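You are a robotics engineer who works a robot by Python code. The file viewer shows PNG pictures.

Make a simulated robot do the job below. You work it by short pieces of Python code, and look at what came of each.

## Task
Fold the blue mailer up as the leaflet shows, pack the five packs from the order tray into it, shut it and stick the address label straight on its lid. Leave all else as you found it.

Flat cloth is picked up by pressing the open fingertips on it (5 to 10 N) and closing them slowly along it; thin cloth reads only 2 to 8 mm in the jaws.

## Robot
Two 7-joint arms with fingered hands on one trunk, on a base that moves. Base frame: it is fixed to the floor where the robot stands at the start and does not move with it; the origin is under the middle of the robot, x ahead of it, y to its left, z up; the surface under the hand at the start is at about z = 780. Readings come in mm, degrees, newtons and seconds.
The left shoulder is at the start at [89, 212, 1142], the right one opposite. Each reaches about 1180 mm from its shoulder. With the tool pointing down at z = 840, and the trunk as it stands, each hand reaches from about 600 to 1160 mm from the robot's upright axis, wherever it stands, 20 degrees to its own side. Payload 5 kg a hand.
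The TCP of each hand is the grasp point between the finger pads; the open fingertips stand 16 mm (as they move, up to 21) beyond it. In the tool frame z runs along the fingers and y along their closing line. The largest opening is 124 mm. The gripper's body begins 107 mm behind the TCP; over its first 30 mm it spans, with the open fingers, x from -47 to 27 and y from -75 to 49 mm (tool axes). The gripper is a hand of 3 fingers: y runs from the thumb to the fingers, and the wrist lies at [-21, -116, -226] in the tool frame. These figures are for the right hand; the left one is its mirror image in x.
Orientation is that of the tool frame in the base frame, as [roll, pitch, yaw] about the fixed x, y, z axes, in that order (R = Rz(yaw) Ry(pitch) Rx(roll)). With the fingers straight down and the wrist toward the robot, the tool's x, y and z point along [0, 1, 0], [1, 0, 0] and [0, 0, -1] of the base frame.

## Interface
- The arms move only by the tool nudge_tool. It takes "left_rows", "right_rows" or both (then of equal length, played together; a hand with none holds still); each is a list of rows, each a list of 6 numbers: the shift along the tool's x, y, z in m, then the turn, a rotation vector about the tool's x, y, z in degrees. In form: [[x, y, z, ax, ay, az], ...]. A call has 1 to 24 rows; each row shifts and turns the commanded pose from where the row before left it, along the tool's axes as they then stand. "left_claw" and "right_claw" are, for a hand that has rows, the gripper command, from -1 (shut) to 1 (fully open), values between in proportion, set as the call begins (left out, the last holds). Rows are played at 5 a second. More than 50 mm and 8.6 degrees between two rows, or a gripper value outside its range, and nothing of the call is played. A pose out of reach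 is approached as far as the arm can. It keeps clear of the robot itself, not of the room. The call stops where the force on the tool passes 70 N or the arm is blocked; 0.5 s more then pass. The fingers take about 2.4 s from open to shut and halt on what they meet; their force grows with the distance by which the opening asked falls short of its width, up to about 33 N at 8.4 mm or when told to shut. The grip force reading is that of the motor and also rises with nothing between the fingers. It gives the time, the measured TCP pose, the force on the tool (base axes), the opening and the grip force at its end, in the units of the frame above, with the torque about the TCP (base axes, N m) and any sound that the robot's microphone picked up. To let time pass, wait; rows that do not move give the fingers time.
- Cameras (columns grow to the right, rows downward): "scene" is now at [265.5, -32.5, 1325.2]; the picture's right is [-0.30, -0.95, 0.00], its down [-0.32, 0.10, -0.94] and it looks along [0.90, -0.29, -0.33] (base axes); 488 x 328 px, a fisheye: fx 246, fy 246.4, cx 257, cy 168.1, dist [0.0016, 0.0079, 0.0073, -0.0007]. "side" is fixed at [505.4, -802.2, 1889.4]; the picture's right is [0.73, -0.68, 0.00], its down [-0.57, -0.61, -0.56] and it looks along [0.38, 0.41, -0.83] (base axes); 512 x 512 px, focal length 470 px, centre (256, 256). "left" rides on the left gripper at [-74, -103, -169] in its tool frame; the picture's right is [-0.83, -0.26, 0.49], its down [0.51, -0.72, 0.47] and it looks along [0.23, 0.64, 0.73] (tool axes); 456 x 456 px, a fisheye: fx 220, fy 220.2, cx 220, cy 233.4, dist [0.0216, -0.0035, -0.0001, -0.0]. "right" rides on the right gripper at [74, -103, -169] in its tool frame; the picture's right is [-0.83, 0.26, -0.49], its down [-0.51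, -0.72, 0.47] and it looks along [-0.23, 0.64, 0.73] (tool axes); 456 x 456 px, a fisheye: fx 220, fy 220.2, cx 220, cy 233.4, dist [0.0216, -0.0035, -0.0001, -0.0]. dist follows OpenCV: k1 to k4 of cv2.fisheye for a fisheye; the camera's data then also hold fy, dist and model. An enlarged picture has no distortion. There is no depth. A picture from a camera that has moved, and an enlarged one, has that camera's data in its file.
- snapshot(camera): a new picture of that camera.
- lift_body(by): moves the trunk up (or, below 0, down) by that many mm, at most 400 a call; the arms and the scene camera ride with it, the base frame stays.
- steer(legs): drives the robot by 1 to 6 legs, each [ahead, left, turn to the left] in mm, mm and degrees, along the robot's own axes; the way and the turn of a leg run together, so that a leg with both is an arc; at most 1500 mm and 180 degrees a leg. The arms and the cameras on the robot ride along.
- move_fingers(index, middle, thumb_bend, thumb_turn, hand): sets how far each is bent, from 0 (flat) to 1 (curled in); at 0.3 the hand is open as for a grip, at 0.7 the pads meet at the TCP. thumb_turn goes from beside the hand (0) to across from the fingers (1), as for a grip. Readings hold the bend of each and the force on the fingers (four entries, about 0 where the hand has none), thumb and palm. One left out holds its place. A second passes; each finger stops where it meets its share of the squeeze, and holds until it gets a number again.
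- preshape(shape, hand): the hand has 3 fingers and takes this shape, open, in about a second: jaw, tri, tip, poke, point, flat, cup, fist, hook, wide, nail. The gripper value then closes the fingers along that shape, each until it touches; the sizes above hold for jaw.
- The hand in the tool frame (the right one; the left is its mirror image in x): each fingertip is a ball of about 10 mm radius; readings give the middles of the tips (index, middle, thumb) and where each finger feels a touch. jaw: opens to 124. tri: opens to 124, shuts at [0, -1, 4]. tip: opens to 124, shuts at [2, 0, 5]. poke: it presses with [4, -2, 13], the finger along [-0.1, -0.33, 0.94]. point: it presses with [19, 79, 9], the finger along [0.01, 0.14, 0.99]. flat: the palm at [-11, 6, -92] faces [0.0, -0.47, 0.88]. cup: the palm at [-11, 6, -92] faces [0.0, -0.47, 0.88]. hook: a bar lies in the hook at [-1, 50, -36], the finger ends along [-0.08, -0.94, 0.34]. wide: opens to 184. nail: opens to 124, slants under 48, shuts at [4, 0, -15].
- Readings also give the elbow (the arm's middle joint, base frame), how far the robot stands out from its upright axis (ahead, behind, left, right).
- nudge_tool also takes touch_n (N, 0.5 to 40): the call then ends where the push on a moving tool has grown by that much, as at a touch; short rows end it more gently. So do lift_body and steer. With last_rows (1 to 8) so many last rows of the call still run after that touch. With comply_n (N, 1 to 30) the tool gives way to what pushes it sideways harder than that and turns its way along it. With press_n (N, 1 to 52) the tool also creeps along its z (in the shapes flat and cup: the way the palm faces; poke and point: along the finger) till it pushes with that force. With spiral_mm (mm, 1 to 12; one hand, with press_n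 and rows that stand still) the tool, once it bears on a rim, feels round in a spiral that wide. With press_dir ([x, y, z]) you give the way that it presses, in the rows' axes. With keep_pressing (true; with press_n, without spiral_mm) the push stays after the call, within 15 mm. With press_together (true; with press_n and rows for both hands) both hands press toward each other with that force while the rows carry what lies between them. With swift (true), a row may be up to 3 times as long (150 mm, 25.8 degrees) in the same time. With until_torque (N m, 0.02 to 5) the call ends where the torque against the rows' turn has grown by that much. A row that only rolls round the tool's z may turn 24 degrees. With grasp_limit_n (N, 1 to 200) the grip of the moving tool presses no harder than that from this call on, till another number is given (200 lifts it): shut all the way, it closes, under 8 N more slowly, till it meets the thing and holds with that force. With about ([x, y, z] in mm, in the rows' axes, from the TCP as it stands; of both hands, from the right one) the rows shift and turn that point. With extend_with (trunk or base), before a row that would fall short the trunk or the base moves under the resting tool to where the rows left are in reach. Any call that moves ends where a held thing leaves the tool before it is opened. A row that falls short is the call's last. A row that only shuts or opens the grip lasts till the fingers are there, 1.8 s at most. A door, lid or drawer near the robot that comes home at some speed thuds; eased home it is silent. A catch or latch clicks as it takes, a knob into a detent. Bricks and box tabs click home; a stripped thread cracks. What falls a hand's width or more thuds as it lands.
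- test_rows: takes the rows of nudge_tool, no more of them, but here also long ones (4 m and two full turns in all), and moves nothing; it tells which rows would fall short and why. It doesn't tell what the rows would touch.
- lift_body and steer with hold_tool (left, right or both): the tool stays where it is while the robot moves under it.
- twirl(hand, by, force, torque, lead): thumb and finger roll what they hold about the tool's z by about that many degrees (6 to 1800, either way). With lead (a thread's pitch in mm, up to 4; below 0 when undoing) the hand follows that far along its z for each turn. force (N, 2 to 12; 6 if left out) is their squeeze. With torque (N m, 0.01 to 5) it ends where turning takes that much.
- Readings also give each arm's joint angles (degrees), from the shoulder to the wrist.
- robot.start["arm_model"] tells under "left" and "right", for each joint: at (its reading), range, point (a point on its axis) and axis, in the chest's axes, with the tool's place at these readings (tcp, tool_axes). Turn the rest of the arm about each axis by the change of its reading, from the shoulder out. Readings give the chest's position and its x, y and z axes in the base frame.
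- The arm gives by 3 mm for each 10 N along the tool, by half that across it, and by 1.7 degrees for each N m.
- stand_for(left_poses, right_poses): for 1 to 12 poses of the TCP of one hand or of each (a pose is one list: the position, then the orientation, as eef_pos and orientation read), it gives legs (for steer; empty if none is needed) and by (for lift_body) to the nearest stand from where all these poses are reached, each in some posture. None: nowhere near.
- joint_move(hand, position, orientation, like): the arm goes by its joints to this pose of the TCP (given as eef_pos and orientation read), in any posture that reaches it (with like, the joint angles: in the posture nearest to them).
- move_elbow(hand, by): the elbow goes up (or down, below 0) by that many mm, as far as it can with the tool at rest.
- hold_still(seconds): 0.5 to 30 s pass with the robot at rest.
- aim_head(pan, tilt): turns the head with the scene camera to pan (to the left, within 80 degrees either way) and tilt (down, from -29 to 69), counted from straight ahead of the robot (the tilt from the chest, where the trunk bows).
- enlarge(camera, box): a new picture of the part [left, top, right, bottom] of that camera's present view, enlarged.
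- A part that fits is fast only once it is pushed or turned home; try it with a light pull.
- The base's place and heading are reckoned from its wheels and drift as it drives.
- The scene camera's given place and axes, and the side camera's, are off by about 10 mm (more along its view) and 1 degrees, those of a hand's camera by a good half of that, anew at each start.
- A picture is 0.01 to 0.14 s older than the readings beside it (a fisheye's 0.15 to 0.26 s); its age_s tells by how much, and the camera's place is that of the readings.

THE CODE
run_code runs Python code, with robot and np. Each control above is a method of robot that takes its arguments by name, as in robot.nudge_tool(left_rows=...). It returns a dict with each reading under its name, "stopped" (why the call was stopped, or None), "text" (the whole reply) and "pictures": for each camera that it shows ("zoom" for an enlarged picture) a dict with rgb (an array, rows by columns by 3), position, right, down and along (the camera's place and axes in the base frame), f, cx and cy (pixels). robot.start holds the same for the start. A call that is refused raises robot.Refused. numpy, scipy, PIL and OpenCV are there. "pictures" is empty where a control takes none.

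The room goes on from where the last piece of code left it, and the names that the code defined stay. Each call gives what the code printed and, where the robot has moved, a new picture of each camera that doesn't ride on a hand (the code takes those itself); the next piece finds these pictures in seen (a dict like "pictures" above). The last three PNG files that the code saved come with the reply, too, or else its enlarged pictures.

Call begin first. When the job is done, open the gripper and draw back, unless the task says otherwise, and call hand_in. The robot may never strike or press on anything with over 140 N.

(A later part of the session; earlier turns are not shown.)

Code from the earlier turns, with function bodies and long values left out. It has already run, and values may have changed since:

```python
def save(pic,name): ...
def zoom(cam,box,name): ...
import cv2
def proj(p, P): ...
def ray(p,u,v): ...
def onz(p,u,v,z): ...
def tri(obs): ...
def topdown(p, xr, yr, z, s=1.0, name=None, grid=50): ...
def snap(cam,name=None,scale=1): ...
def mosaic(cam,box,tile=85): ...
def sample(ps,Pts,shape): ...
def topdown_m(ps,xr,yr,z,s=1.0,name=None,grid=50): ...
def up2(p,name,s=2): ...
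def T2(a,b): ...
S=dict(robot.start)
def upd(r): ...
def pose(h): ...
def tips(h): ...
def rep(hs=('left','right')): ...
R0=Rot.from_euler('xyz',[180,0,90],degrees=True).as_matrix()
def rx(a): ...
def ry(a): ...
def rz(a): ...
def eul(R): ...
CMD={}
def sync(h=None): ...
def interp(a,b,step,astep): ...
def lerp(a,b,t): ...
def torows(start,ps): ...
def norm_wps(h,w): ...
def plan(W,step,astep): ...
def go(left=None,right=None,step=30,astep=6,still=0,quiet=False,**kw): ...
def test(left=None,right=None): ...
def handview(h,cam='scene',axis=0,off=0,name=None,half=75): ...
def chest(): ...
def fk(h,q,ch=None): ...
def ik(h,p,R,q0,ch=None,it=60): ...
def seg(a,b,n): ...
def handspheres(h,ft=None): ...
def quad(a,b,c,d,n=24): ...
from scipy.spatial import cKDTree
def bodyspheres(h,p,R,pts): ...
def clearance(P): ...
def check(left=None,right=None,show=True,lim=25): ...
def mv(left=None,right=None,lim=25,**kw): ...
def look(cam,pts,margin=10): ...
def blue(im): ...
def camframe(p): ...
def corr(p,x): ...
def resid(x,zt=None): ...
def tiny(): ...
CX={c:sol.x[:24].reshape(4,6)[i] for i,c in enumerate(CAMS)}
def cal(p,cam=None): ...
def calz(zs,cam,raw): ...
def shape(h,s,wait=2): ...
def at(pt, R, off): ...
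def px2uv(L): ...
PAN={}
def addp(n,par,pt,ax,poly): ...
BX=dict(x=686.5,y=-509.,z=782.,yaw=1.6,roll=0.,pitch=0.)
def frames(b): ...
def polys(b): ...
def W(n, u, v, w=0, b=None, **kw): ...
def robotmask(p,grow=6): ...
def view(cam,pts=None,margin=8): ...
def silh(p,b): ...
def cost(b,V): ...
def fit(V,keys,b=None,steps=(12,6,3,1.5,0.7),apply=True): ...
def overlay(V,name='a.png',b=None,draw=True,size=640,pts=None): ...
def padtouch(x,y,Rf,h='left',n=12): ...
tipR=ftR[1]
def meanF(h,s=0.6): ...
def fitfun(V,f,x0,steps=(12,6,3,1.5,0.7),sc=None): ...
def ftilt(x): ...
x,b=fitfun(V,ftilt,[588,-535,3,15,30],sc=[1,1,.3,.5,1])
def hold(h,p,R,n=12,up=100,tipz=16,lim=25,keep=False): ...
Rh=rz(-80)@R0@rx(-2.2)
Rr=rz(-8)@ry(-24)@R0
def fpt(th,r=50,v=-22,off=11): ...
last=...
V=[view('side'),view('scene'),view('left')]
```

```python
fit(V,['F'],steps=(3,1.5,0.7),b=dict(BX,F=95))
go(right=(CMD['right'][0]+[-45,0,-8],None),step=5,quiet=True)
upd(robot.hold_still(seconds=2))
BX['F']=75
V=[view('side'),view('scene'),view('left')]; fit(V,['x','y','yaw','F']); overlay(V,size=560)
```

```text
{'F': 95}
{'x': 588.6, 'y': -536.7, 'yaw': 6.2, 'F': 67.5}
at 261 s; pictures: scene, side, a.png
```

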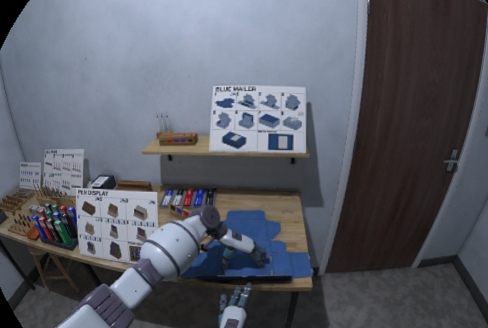

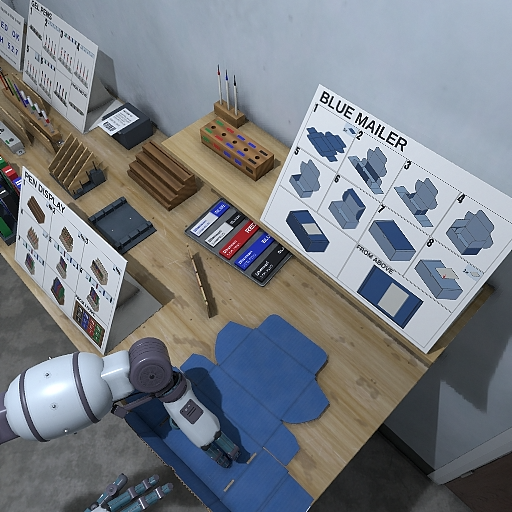

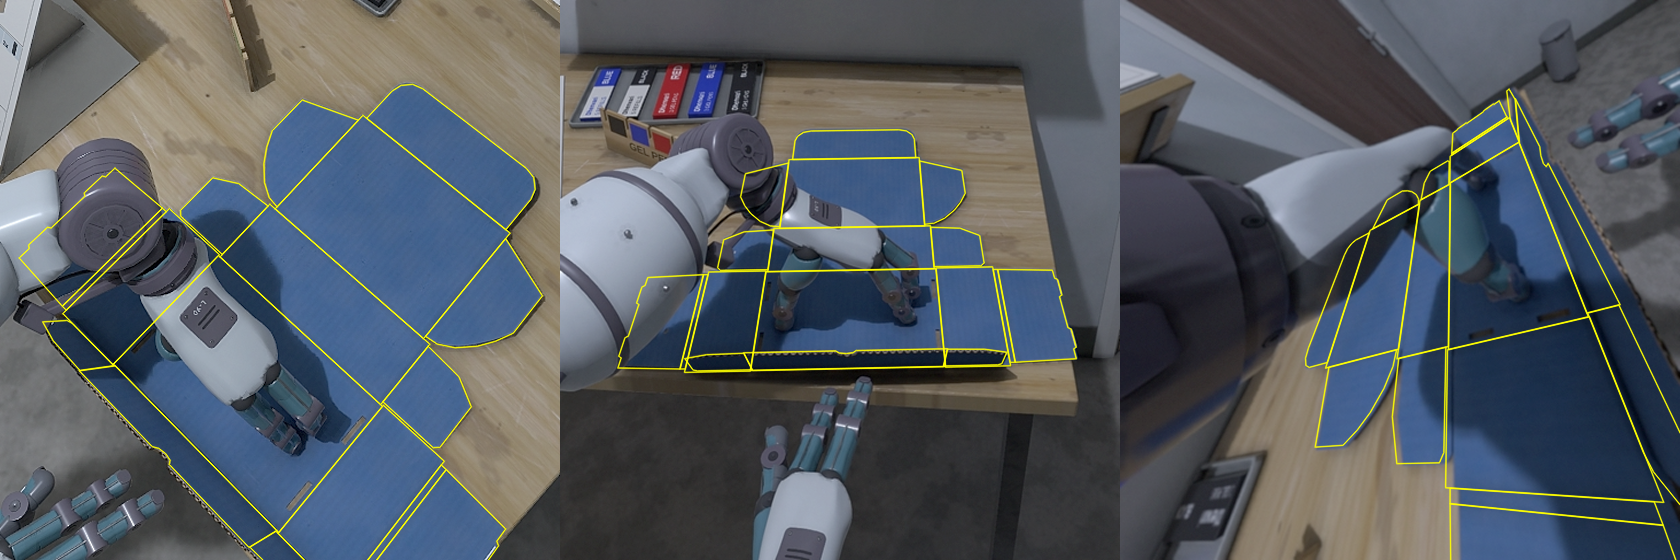

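```python
sync('left')
Rh=rz(-84)@R0@rx(-2.6)
go(left=(CMD['left'][0]+[0,0,25],None),quiet=True)
hold('left',W('base',12,5),Rh,n=18,up=40)
V=[view('side'),view('scene')]; fit(V,['x','y','yaw','F','B'])
Rr=rz(-4)@ry(-15)@R0
tipR=np.array(S['right_fingertips'][1])
def fpt(th,r=48,v=-24,off=12): return W('F',-68.8-r,v,-off,F=th)
mv(right=[at(fpt(55),Rr,tipR)],quiet=True,lim=5,step=10)
r=mv(right=[at(fpt(t),Rr,tipR) for t in np.linspace(55,116,9)[1:]],step=5,quiet=True,touch_n=12,lim=0)
print(r['stopped'],meanF('right',1),S['right_finger forces'],S.get('right_touch'),'L',S['left_contact_force'],S['left_finger forces'])
BX['F']=116
V=[view('side'),view('scene'),view('left')]; fit(V,['x','y','yaw','F']); overlay(V,size=560,draw=True)
```

```text
t 269.2 stopped: None []
  left pos [ 599.3 -527.9  795.9] ori [178.1   0.    5.4] F [-1.5  3.4 18. ] T [-0.09, -0.08, -0.01] w 116.2 ff [0.1, 9.6, 0.1, 0.1, 8.1, 0.1] elbow [ 182.4 -295.2 1066.7] q [ 61.3  20.1 -40.5  53.3  78.2 -73.9 -73.5]
   err left [ 1.2  1.8 -1.2] 0.5
[None, [14.1, 75.7, 15.2], [-3.9, -79.7, 10.1]] [[ 597.9 -599.5  794. ]
 [ 621.7 -599.   792.8]
 [ 591.7 -455.8  792.4]]
{'x': 587.9, 'y': -536.0, 'yaw': 6.0, 'F': 67.5, 'B': 2.3}
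None [-1.4 -0.5  1.6] [0.0, 2.4, 0.0, 0.0, 0.0, 0.0] [None, [-9.7, 143.6, -25.1], None] L [-0.1, 2.0, 17.8] [0.1, 7.7, 0.0, 0.0, 9.1, 0.1]
{'x': 588.7, 'y': -536.0, 'yaw': 6.0, 'F': 116}
at 279 s; pictures: scene, side, a.png
```

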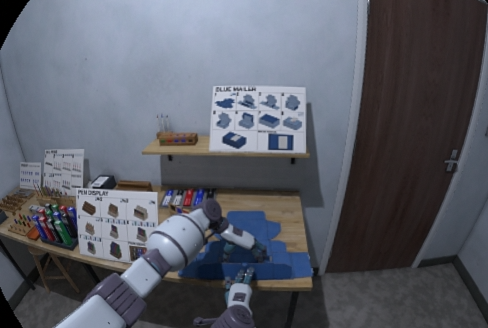

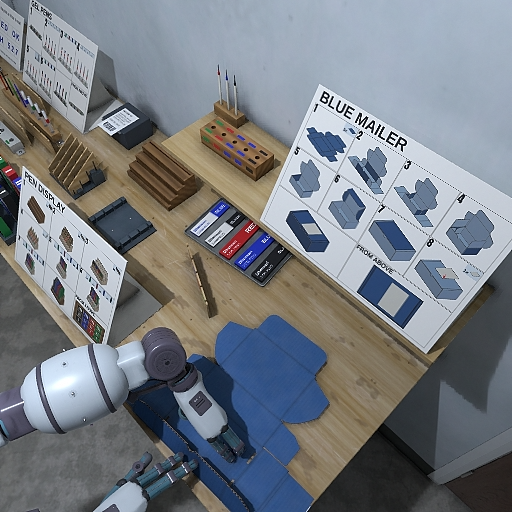

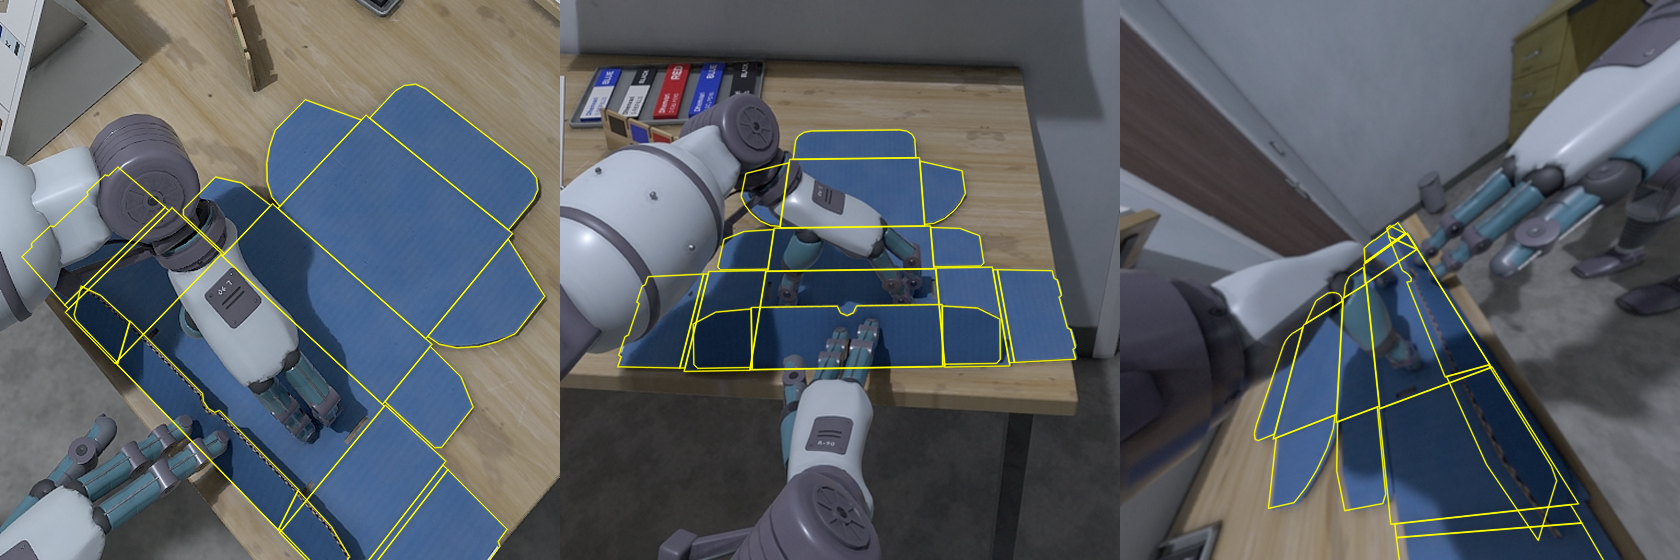

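```python
go(right=[at(fpt(80,off=20),Rr,tipR),at(fpt(80,off=60)+[0,0,15],Rr,tipR)],step=6,quiet=True)
upd(robot.hold_still(seconds=2))
def edgemap(p):
    if 'edge' not in p:
        f=cv2.GaussianBlur(p['rgb'].astype(np.float32),(0,0),0.9); L=np.log(f+12)
        g=np.sqrt(sum(cv2.Sobel(L[...,c],cv2.CV_32F,1,0)**2+cv2.Sobel(L[...,c],cv2.CV_32F,0,1)**2 for c in range(3)))
        p['edge']=cv2.GaussianBlur(np.minimum(g,1.0),(0,0),1.2)*p['free']
    return p['edge']
def edgescore(b,V,names):
    P=polys(b); s=0
    pts=np.vstack([np.vstack([seg(P[n][i],P[n][i+1],max(2,int(np.linalg.norm(PAN[n][3][i]-PAN[n][3][i+1])/3))) for i in range(len(P[n])-1)]) for n in names])
    for p in V:
        uv=proj(p,pts).astype(np.float32); s+=cv2.remap(edgemap(p),uv[None,:,0],uv[None,:,1],cv2.INTER_LINEAR).mean()
    return s
def scan(V,k,lo,hi,names=None,apply=True,st=1.0):
    a=np.arange(lo,hi+.1,st); names=names or [k]
    sc=np.array([[edgescore(dict(BX,**{k:x}),[p],names) for p in V] for x in a]); i=sc.sum(1).argmax()
    print(k,a[i],'per view',a[sc.argmax(0)],(sc.max(0)/np.maximum(np.median(sc,0),1e-6)).round(1))
    if apply: BX[k]=float(a[i])
V=[view('side'),view('scene'),view('left'),view('right')]
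scan(V,'F',60,120,['F','eFL','eFR']); overlay(V,size=450)
```

```text
F 87.0 per view [87. 60. 60. 60.] [2. 0. 0. 0.]
at 288 s; pictures: scene, side, a.png
```

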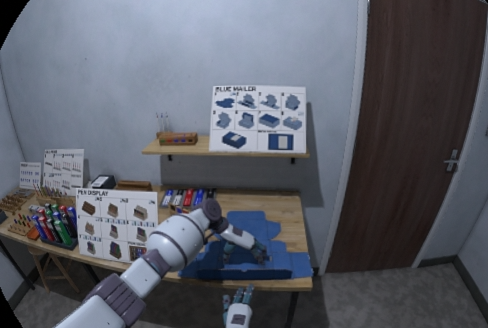

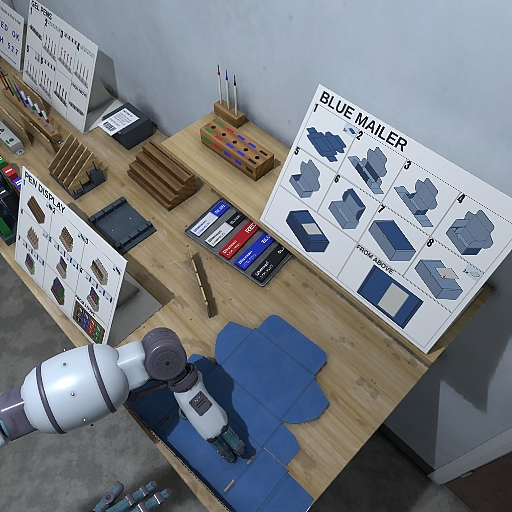

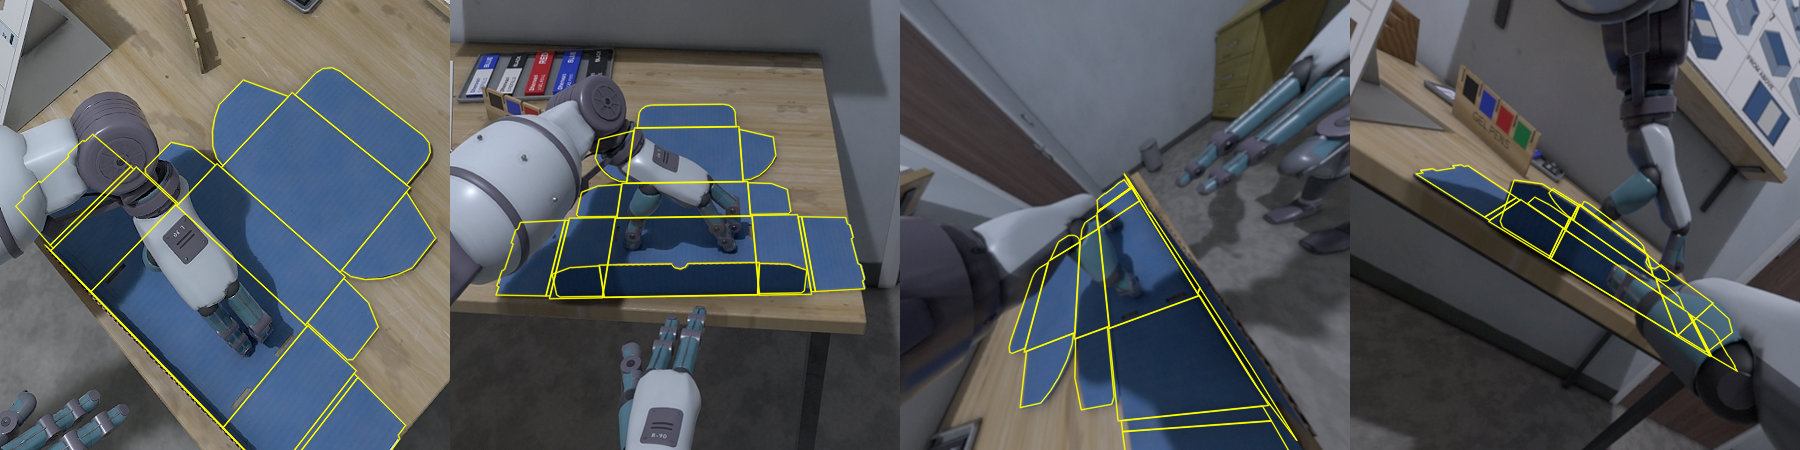

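```python
def robotmask(p,grow=5):
    H,Wd=p['rgb'].shape[:2]; s=4
    u,v=np.meshgrid(np.arange(0,Wd,s)+1.5,np.arange(0,H,s)+1.5)
    D=p['along']+((u-p['cx'])/p['f'])[...,None]*p['right']+((v-p['cy'])/p['f'])[...,None]*p['down']; D/=np.linalg.norm(D,axis=-1,keepdims=True)
    m=np.zeros(u.shape,bool)
    for h in('left','right'):
        _,_,pts,_=fk(h,S[h+'_joint angles']); C,r,nm=bodyspheres(h,*pose(h),pts)
        for c,rr,n in zip(C,r,nm):
            d=c-p['position']; L=np.linalg.norm(d)
            if L<rr+grow+25 or n=='upper' or (n=='cam' and L<70): continue
            m|=(D@d>np.sqrt(L*L-(rr+grow)**2))
    return cv2.resize(m.astype(np.uint8),(Wd,H),interpolation=cv2.INTER_NEAREST)
sync('left')
mv(left=[(CMD['left'][0]+[0,0,100],None),([520,-400,960],rz(-40)@R0)],right=[(CMD['right'][0]+[-20,-60,120],None),([470,-680,930],rz(6)@R0)],lim=10)
shape('right','jaw',2)
def claw(h,c,n=10,**kw):
    r=upd(robot.nudge_tool(**{h+'_rows':[[0]*6]*n,h+'_claw':c},**kw)); print(h,'claw',c,'w',S[h+'_width'],'grip',S[h+'_grip_force'],S[h+'_fingertips'],S[h+'_finger forces'],r['stopped']); return r
claw('right',-0.3); claw('right',-1,12); claw('right',-0.3)
```

```text
t 294.0 stopped: None []
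  left pos [ 520.  -401.1  950.3] ori [-179.8    0.7   50.1] F [-0.5  0.1 -0.5] T [0.0, -0.02, 0.0] w 123.5 ff [0.0, 0.0, 0.0, 0.0, 0.0, 0.1] elbow [  58.3 -122.8 1074.1] q [ 48.1  43.3 -30.6  98.1  60.9 -70.3 -10.3]
  right pos [ 467.8 -681.5  929.4] ori [180.    0.   96.1] F [0.2 0.5 0.3] T [0.0, 0.02, -0.01] w 0.1 ff [0.1, 0.1, 0.0, 0.0, 0.1, 0.1] elbow [  53.4 -963.6  945.2] q [ 40.1  14.8 -32.7 109.6  10.1 -90.5  29.9]
   err left [ 0.  -1.1 -9.7] 0.7
   err right [-2.2 -1.5 -0.6] 0.1
right jaw [[9.0, 71.7, 4.2], [-16.1, 72.2, 5.0], [-0.2, -72.7, 2.6]]
right claw -0.3 w 44.0 grip 0.1 [[9.6, 30.3, 4.6], [-14.9, 32.1, 5.2], [0.1, -32.1, 3.2]] [0.0, 0.0, 0.0, 0.0, 0.1, 0.1] None
right claw -1 w 0.0 grip 33.1 [[8.2, 5.0, 5.2], [-15.9, 1.4, 3.1], [-0.5, -5.3, 1.7]] [0.0, 0.0, 0.0, 0.0, 0.1, 0.0] None
right claw -0.3 w 42.1 grip 0.0 [[9.5, 32.0, 5.3], [-15.8, 31.2, 5.4], [0.1, -32.3, 3.9]] [0.0, 0.0, 0.0, 0.0, 0.1, 0.1] None
at 309 s; pictures: scene, side
```

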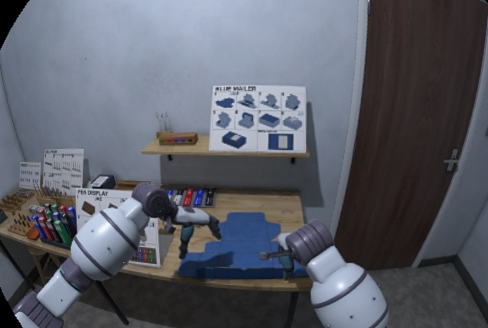

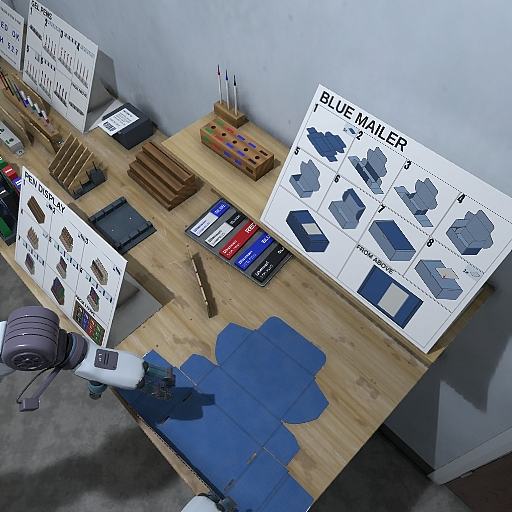

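```python
sync()
V=[view('side'),view('scene')]; fit(V,['x','y','yaw','B']); scan(V,'F',70,100,['F','eFL','eFR'])
def gF(b,v=-38,r=42): return (W('F',-68.8-r,v,0,b=b), rz(b['yaw'])@ry(b['F']-90)@R0)
g=gF(BX); tgt=dict(BX,x=630,y=-640,yaw=-25)
path=[gF(dict(BX,x=BX['x']+(630-BX['x'])*t,y=BX['y']+(-640-BX['y'])*t,yaw=BX['yaw']+(-25-BX['yaw'])*t)) for t in np.linspace(0,1,7)[1:]]
print(g[0],path[-1][0])
ok=check(right=[(g[0]+[0,0,70],g[1]),g]+path)
if ok:
    mv(right=[(g[0]+[0,0,70],g[1])],quiet=True); go(right=[g],step=8,touch_n=4)
    claw('right',-1,10,grasp_limit_n=12); rep('right')
    V=[view('side'),view('scene')]; overlay(V,size=500)
```

```text
{'x': 590.9, 'y': -536.0, 'yaw': 6.2, 'B': -1.4}
F 89.0 per view [89. 91.] [1.8 1.7]
[ 525.9 -581.3  824. ] [ 550.9 -645.1  824. ]
check: every row is in reach {('both', 'hands'): (80, 'index', 'cam')} {'right': (array([ 42.,   2., -34.,  85., -15., -87.,  56.]), 0, array([  74., -852.,  945.]))}
t 313.1 stopped: None []
  right pos [ 525.2 -580.9  822.9] ori [179.4   0.3  96. ] F [-0.8  0.8  0.3] T [-0.05, 0.0, 0.02] w 42.1 ff [0.0, 0.1, 0.0, 0.0, 0.0, 0.0] elbow [  93.2 -913.2  961.9] q [ 45.9   9.5 -45.8  89.    5.9 -75.8  39.6]
   err right [-0.7  0.4 -1.1] 0.5
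right claw -1 w 0.0 grip 12.5 [[8.3, 5.6, 5.1], [-15.1, 5.9, 5.1], [-0.2, -14.0, 3.1]] [8.4, 3.4, 0.1, 0.0, 11.7, 0.0] None
t 316.6 stopped: None []
  right pos [ 525.3 -580.9  823.2] ori [179.3   0.2  96. ] F [ 0.3 -0.3 -0.6] T [0.02, 0.01, -0.01] w 0.0 ff [8.4, 3.4, 0.1, 0.0, 11.7, 0.0] elbow [  93.2 -913.2  961.9] q [ 45.9   9.5 -45.7  89.1   5.9 -75.7  39.6]
at 317 s; pictures: scene, side, a.png
```

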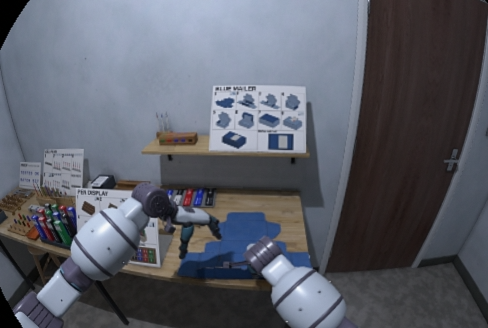

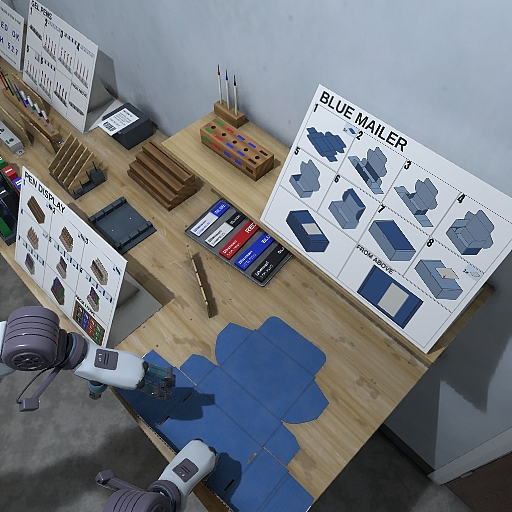

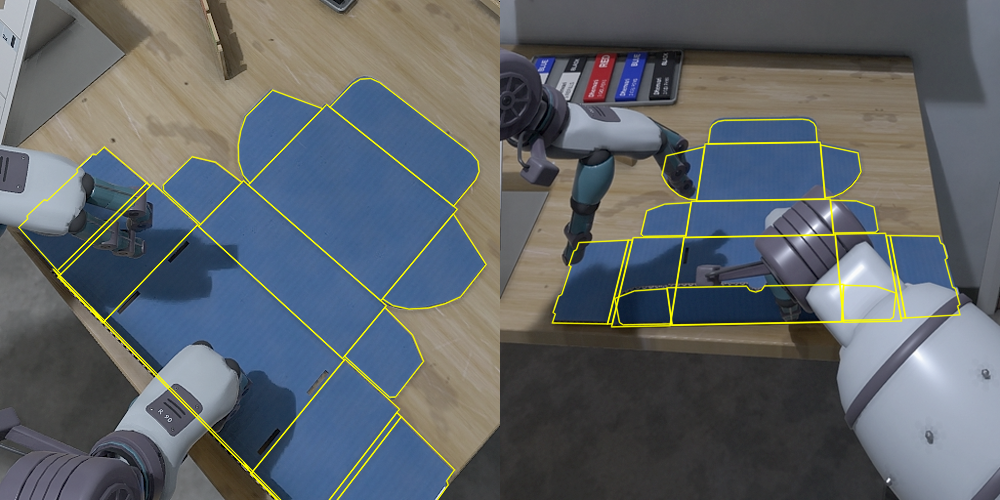

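```python
go(right=path,step=8,astep=3,touch_n=10)
BX.update(x=630,y=-640,yaw=-25)
claw('right',-0.3,8); mv(right=(CMD['right'][0]+[0,0,90],None),quiet=True)
mv(right=([480,-880,950],rz(20)@R0),quiet=True); 
upd(robot.aim_head(pan=0,tilt=30))
V=[view('side'),view('scene'),view('right')]; fit(V,['x','y','yaw','B']); overlay(V,size=560)
```

```text
t 319.9 stopped: None []
  right pos [ 549.4 -645.1  823.8] ori [179.1   0.3  65.3] F [0.1 0.2 0.7] T [-0.05, -0.02, 0.02] w 0.0 ff [6.7, 5.2, 0.1, 0.1, 11.8, 0.0] elbow [  92.3 -881.9  957.8] q [ 45.1   5.5 -40.3  85.1  -9.4 -88.2  60.6]
   err right [-1.5 -0.  -0.2] 0.4
right claw -0.3 w 43.1 grip 0.0 [[9.4, 30.4, 5.4], [-16.1, 30.0, 5.2], [0.0, -32.9, 3.9]] [0.0, 0.0, 0.1, 0.1, 0.0, 0.1] None
{'x': 628.5, 'y': -631, 'yaw': -19.1, 'B': -1.4}
at 328 s; pictures: scene, side, a.png
```

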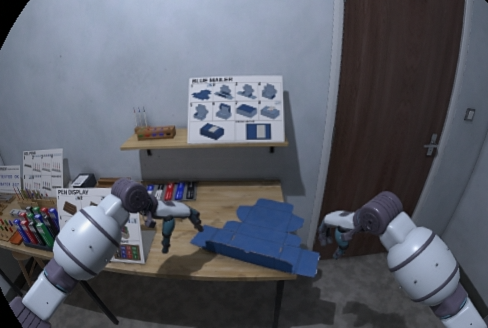

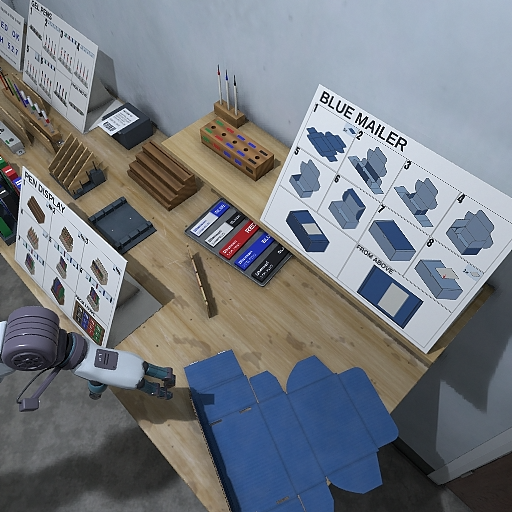

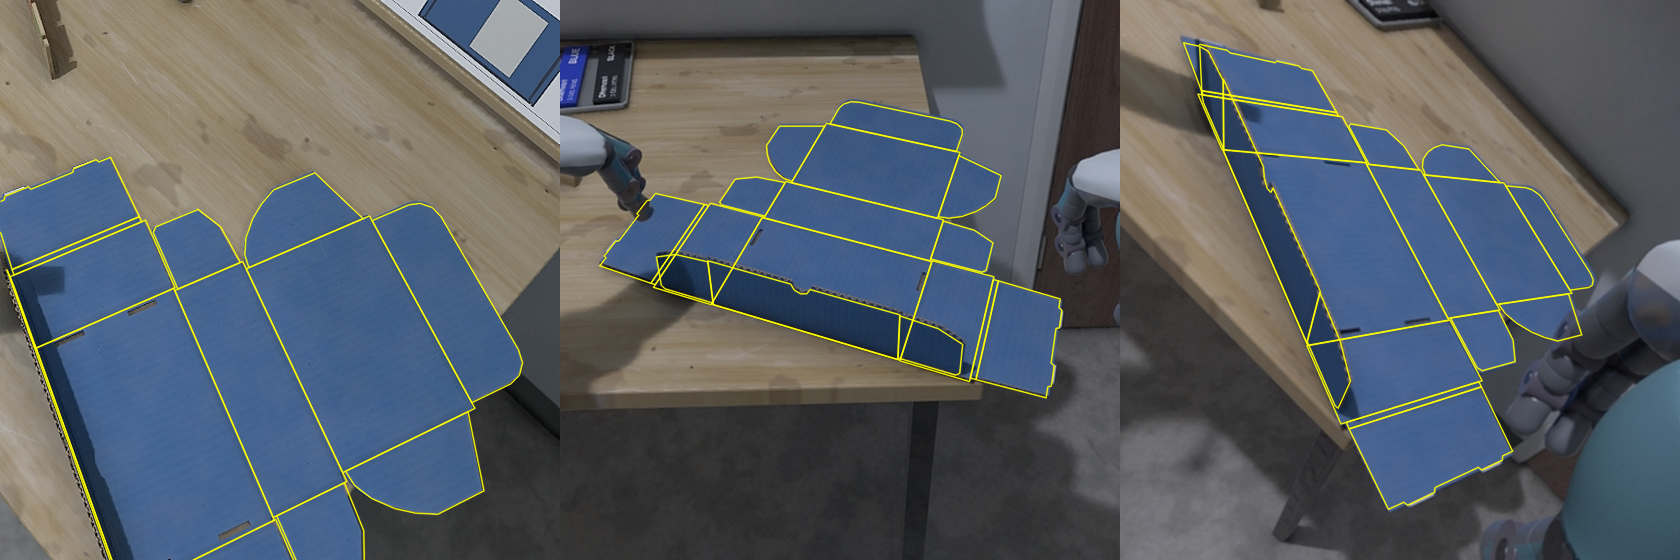

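```python
mv(left=([520,-450,1000],rz(-20)@R0),right=([480,-900,1000],rz(20)@R0),quiet=True)
r=upd(robot.lift_body(by=-170,hold_tool='both')); sync(); rep(); print(S['chest position'],S['chest axes'])
from matplotlib.path import Path as MPath
```

```text
t 332.5 stopped: None []
  left pos [ 518.8 -450.4 1002.2] ori [180.   -0.2  70.1] F [-0.5 -0.6  0.1] T [-0.01, -0.02, 0.02] w 123.5 ff [0.1, 0.0, 0.0, 0.0, 0.0, 0.0] elbow [ 187.8 -150.3  936.1] q [  78.7   38.4  -24.   117.2   51.  -100.1   22.8]
  right pos [ 479.9 -898.1 1000.8] ori [-179.9    0.2  109.9] F [-0.2 -0.7  0.3] T [-0.02, 0.01, 0.0] w 42.9 ff [0.1, 0.0, 0.0, 0.0, 0.0, 0.0] elbow [  137.  -1170.5   923.3] q [  73.5   41.8  -17.2  120.8   54.8 -100.8   19.5]
[-140.9, -645.3, 1182.6] [[0.8508, -0.0119, -0.5254], [0.014, 0.9999, 0.0], [0.5253, -0.0074, 0.8509]]
Traceback (most recent call last):
  File "code38", line 4, in <module>
    from matplotlib.path import Path as MPath
ModuleNotFoundError: No module named 'matplotlib'
at 332 s; pictures: scene, side
```

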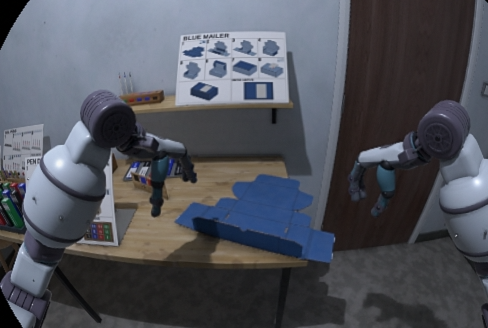

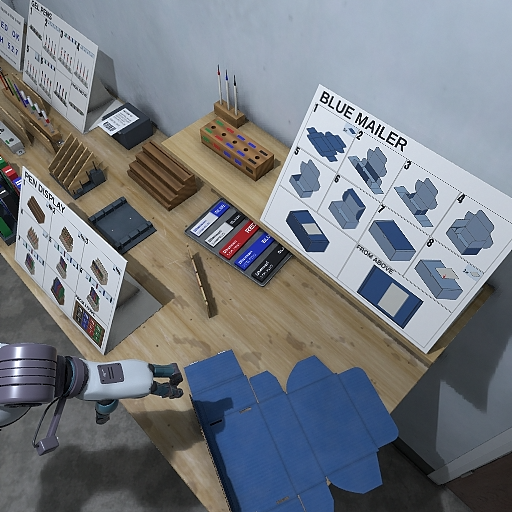

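```python
DR=dict(R=np.eye(3),t=np.zeros(3))   # calibrated world -> present odometry frame
def cal(p,cam=None):
    cam=cam or p['cam']; q=corr(p,CX[cam])
    if cam=='side':
        q['position']=DR['R']@q['position']+DR['t']
        for k in('right','down','along'): q[k]=DR['R']@q[k]
    return q
def redrift(b0,b1):
    R=rz(b1['yaw']-b0['yaw']); t=np.array([b1['x'],b1['y'],0])-R@np.array([b0['x'],b0['y'],0])
    DR['t']=R@DR['t']+t; DR['R']=R@DR['R']; print('drift yaw',b1['yaw']-b0['yaw'],'shift',b1['x']-b0['x'],b1['y']-b0['y'])
upd(robot.aim_head(pan=0,tilt=20))
BX['B']=1
fine=(3,1.5,0.7,0.35)
b0=fit([view('scene'),view('right'),view('left')],['x','y','yaw'],steps=fine,apply=False); fit([view('side')],['x','y','yaw'],steps=fine,apply=False)
mv(left=([450,-450,1030],rz(-20)@R0),right=([450,-900,1030],rz(20)@R0),quiet=True)
r=upd(robot.steer(legs=[[110,-40,0]])); sync(); print(S['robot x, y, heading'],r['stopped'])
V=[view('scene'),view('right'),view('left')]
b1=fit(V,['x','y','yaw'],steps=(6,)+fine,b=b0,apply=False); redrift(b0,b1)
V=[view('side')]+V; fit(V,['x','y','yaw'],b=b1,steps=fine); overlay(V,size=440)
```

```text
{'x': 627.8, 'y': -634, 'yaw': -19.0}
{'x': 626.6, 'y': -631, 'yaw': -19.1}
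[-95.8, -686.4, -0.5] None
{'x': 628.1, 'y': -633.6, 'yaw': -19.1}
drift yaw -0.10500000000000043 shift 0.35000000000002274 0.35000000000002274
{'x': 628.1, 'y': -632.1, 'yaw': -19.1}
at 337 s; pictures: scene, side, a.png
```

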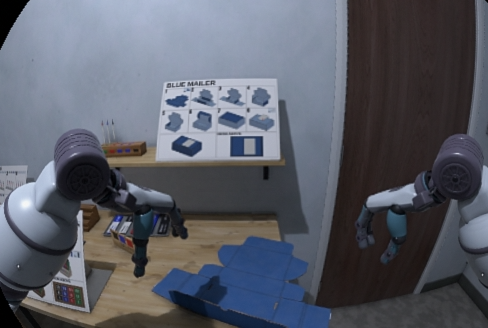

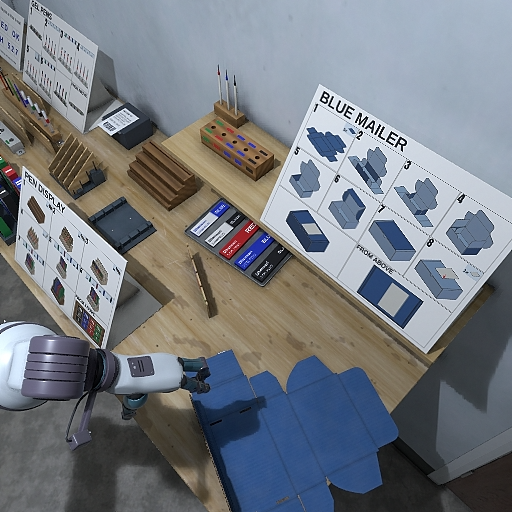

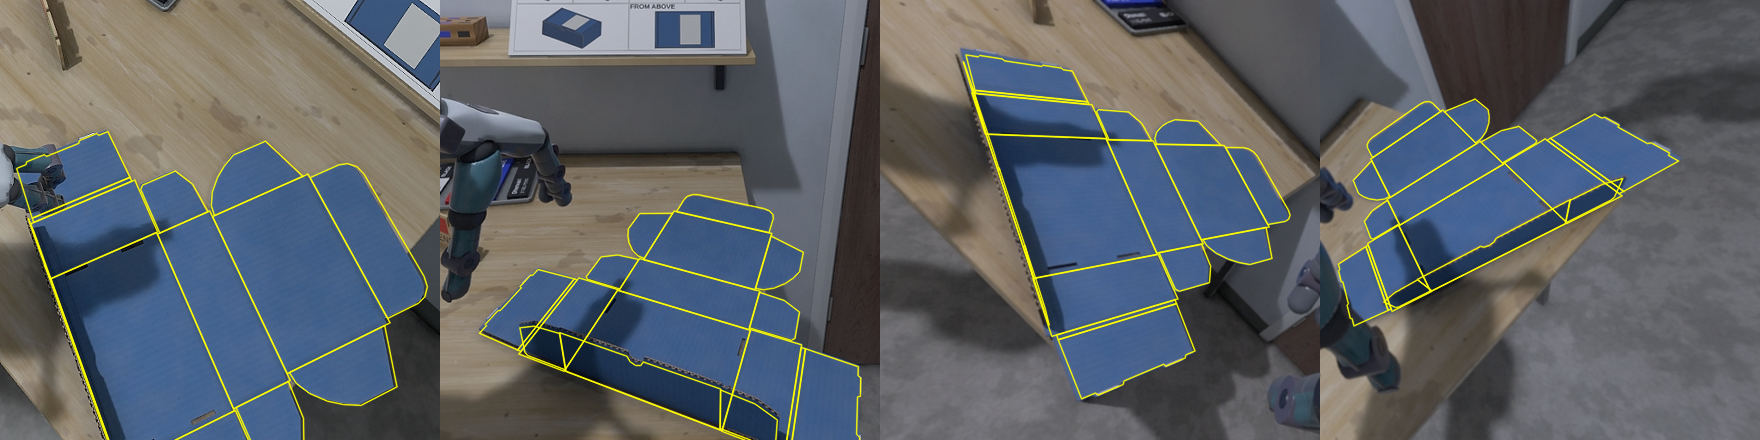

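```python
upd(robot.aim_head(pan=3,tilt=40))
PSAMP={}
for n,(par,pt,ax,poly) in PAN.items():
    lo=poly.min(0); hi=poly.max(0); g=np.array([(u,v,0) for u in np.arange(lo[0],hi[0],4) for v in np.arange(lo[1],hi[1],4)])
    c=poly[:,:2].astype(np.float32); g=g[[cv2.pointPolygonTest(c,(float(a),float(b)),False)>=0 for a,b,_ in g]]
    e=np.vstack([seg(poly[i],poly[(i+1)%len(poly)],max(2,int(np.linalg.norm(poly[i]-poly[(i+1)%len(poly)])/3))) for i in range(len(poly))])
    PSAMP[n]=cKDTree(np.vstack([g,e]))
def pclear(h,p,R,b=None,ft=None,thr=15,arm=False):
    C,r,nm=handspheres(h,ft); C=p+C@R.T; out={}
    for n,(Rn,t) in frames(b or BX).items():
        d=PSAMP[n].query((C-t)@Rn)[0]-r
        for part in set(nm):
            m=min(x for x,k in zip(d,nm) if k==part)
            if m<thr: out[n+':'+part]=round(m)
    return out
def flatR(f,n):
    f=np.array(f,float); f/=np.linalg.norm(f); n=np.array(n,float); n=n-f*(n@f); n/=np.linalg.norm(n)
    y=0.882*f-0.471*n; z=0.471*f+0.882*n; return np.stack([np.cross(y,z),y,z],1)
shape('left','flat',2.5); shape('right','flat',2.5)
ftL=np.array(S['left_fingertips']); ftR=np.array(S['right_fingertips'])
RL=rz(BX['yaw']-8)@ry(25)@R0
hl=at(W('base',0,-5,9),RL,ftL[1])
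for B in (0,90,122): print(B,pclear('left',*hl,b=dict(BX,B=B),thr=25))
check(left=[(hl[0]+[0,0,120],RL),hl])
def backpose(B,u,v,alpha,beta,off=11):
    b=dict(BX,B=B); Rn=frames(b)['B'][0]; n0=Rn[:,2]; f0=Rn@rz(-beta)@[0,1,0]
    a=np.radians(alpha); R=flatR(np.cos(a)*f0+np.sin(a)*n0,n0)
    return at(W('B',u,v,-off,b=b),R,ftR[1])
stages=[(-8,215,-122,0,25),(10,215,-122,5,25),(25,205,-110,12,20),(45,170,-85,18,10),(65,135,-75,20,0),(90,126,-75,20,0),(122,126,-75,20,0)]
q=np.array(S['right_joint angles'])
for st in stages:
    p,R=backpose(*st); print(st,p,pclear('right',p,R,b=dict(BX,B=max(st[0],0)),thr=12))
check(right=[([520,-1000,900],flatR([.6,.8,-.2],[-1,0,0])),(backpose(*stages[0])[0]+[-30,-60,0],backpose(*stages[0])[1])]+[backpose(*s) for s in stages])
```

```text
left flat [[-15.7, 116.5, -25.6], [15.0, 130.8, -23.9], [-51.0, 68.9, -58.1]]
right flat [[15.9, 117.9, -30.0], [-15.5, 131.2, -24.2], [50.4, 68.6, -58.4]]
0 {'base:index': 6, 'base:middle': -2, 'F:index': 19, 'F:thumb': 2}
90 {'base:index': 6, 'base:middle': -2, 'F:index': 19, 'F:thumb': 2}
122 {'base:index': 6, 'base:middle': -2, 'F:index': 19, 'F:thumb': 2, 'lid:palm': 25, 'T:palm': 17}
check: every row is in reach {} {'left': (array([  79.,   37.,  -50.,  118.,   56., -104.,   35.]), 0, array([ 299., -212.,  915.]))}
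(-8, 215, -122, 0, 25) [ 738.1 -906.5  837.2] {}
(10, 215, -122, 5, 25) [ 713.  -904.3  863.5] {'dR:index': 0, 'dR:middle': 0}
(25, 205, -110, 12, 20) [ 693.2 -895.5  872.8] {'lid:middle': 6, 'dR:index': 2, 'dR:middle': 0}
(45, 170, -85, 18, 10) [ 663.3 -867.4  874.7] {'lid:index': 5, 'lid:middle': 0, 'dR:index': 3, 'dR:middle': 5}
(65, 135, -75, 20, 0) [ 632.5 -846.9  869.8] {'B:middle': 0, 'lid:index': 4, 'lid:middle': 1, 'dR:index': 6, 'dR:middle': 11}
(90, 126, -75, 20, 0) [ 596.9 -834.6  855.2] {'B:middle': 0, 'lid:index': 4, 'lid:middle': 6, 'dR:index': 6}
(122, 126, -75, 20, 0) [ 564.7 -823.4  827.4] {'B:middle': 0, 'lid:index': 4, 'lid:middle': 6, 'dR:index': 6}
check: every row is in reach {('right', 'table'): (50, 'palm')} {'right': (array([  68.,   27.,  -23.,   77.,  106., -102.,  -14.]), 0, array([  265., -1107.,   843.]))}
at 345 s; pictures: scene, side
```

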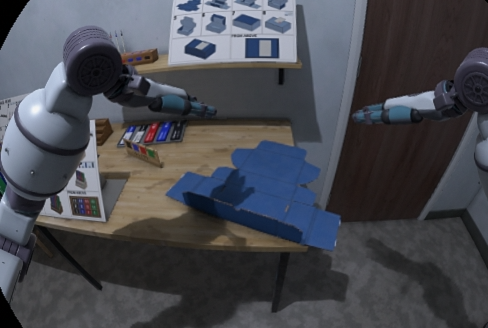

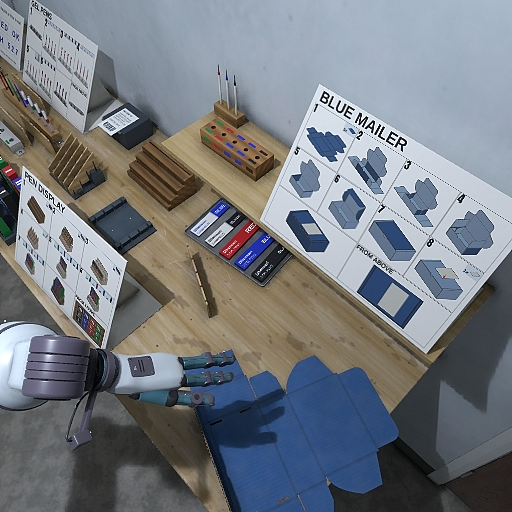

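```python
def pathclear(h,wps,thr=12,b=None):
    P=plan({h:norm_wps(h,wps)},15,6)[h]; out={}
    for p,R in P:
        for k,v in pclear(h,p,R,b=b,thr=thr).items(): out[k]=min(v,out.get(k,99))
    return out
RL=rz(BX['yaw']+10)@ry(28)@R0
hl=at(W('base',3,-5,9),RL,ftL[1])
for B in (0,122): print(B,pclear('left',*hl,b=dict(BX,B=B),thr=25))
def hold2(h,pR,n=12,up=80,lim=25,pre=12):
    p,R=pR
    mv(**{h:[(p+[0,0,up],R),(p+[0,0,pre],R)]},quiet=True,lim=lim)
    go(**{h:(p+[0,0,-10],R)},step=2,touch_n=3,quiet=True)
    pd=[float(x) for x in R.T@[0,0,-1]]
    go(**{h:(None,None)},still=7,press_n=n,press_dir=pd); sync(h); print(S.get(h+'_touch'),tips(h))
hold2('left',hl,n=15,up=100)
s0=backpose(*stages[0])
wp=[([520,-1020,930],flatR([.6,.8,-.2],[-1,0,0])),(s0[0]+[-30,-70,0],s0[1]),s0]
print(pathclear('right',wp,30))
mv(right=wp)
V=[view('side'),view('scene')]; fit(V,['x','y','yaw','B'],steps=fine); overlay(V,size=560,pts=tips('right'))
```

```text
0 {'base:index': 7, 'base:middle': -2, 'F:thumb': 23}
122 {'base:index': 7, 'base:middle': -2, 'F:thumb': 23, 'lid:index': 21, 'lid:palm': 12, 'lid:middle': 25, 'T:palm': 0}
t 351.9 stopped: None []
  left pos [ 501.3 -633.4  823. ] ori [-154.9   -0.2   81. ] F [-4.9  0.8 13.6] T [-0.06, -1.52, 0.11] w 0.0 ff [0.0, 13.7, 0.0, 0.1, 0.0, 0.1] elbow [ 352.9 -200.2 1017.1] q [ 97.3  40.  -73.5 118.4  62.6 -94.   64.7]
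   err left [-0.4 -1.5 -7.4] 2.2
[None, [15.5, 134.5, -17.7], None] [[ 611.4 -666.9  797.3]
 [ 630.7 -638.6  789.2]
 [ 579.3 -697.5  846.2]]
{'dR:middle': 23, 'dR:index': 25}
t 360.3 stopped: None []
  right pos [ 737.8 -907.6  836.8] ori [-31.4   6.9 -44.3] F [ 0.4 -0.7  0.5] T [0.02, 0.02, -0.02] w 118.7 ff [0.1, 0.0, 0.0, 0.1, 0.1, 0.0] elbow [ 120.6 -995.5  718. ] q [ 44.5  11.6   1.6  79.7 126.8 -49.7  82.3]
   err right [-0.3 -1.1 -0.4] 0.4
{'x': 626.3, 'y': -630.6, 'yaw': -19.1, 'B': 2.5}
at 360 s; pictures: scene, side, a.png
```

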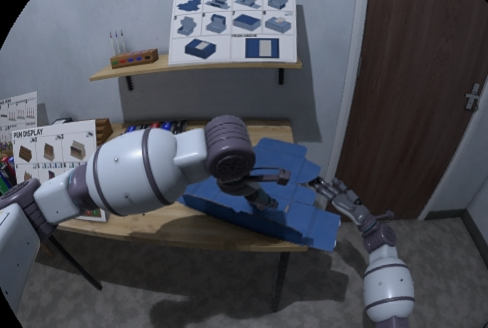

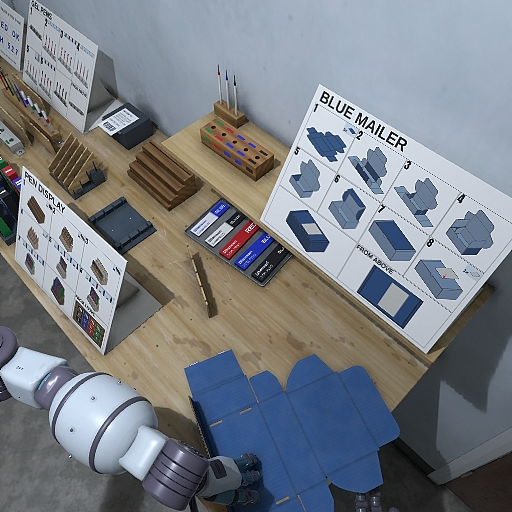

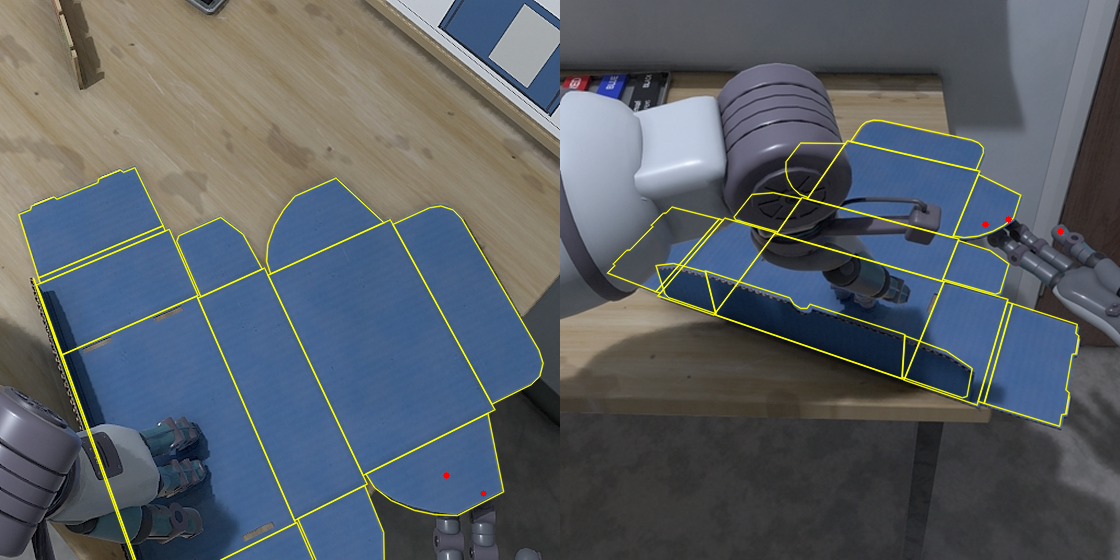

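```python
def sub(stages,n=3):
    out=[]
    for a,b in zip(stages[:-1],stages[1:]):
        out+=[tuple(np.array(a)+(np.array(b)-np.array(a))*t) for t in np.linspace(0,1,n+1)[1:]]
    return out
r=mv(right=[backpose(*s) for s in sub(stages[:4])],step=6,astep=3,touch_n=8,lim=10)
print(meanF('right',1),S['right_finger forces'],S.get('right_touch'),'L',S['left_contact_force'],S['left_eef_pos'])
BX.update(B=35,lid=8,dR=5)
V=[view('side'),view('scene'),view('right')]; fit(V,['B','lid','dR','x','y','yaw']); overlay(V,size=560,pts=tips('right'))
```

```text
t 366.6 stopped: None []
  right pos [ 663.  -868.   872.9] ori [ -0.8 -44.1 -33.5] F [ 3.  -2.1 -1.6] T [-0.15, 0.04, -0.41] w 118.7 ff [0.0, 2.9, 0.1, 0.0, 0.0, 0.0] elbow [ 289.4 -985.2  814.4] q [  68.2   10.5   -2.5   42.8  133.2 -108.4   32. ]
   err right [ 1.6 -2.1 -1.8] 0.8
[ 2.6 -1.3 -1.2] [0.0, 2.8, 0.0, 0.0, 0.1, 0.0] [None, [-15.6, 130.5, -15.6], None] L [-1.2, 0.2, 11.8] [503.4, -632.2, 823.7]
{'B': 41, 'lid': 5.8, 'dR': -1.8, 'x': 625.6, 'y': -630.6, 'yaw': -19.4}
at 368 s; pictures: scene, side, a.png
```

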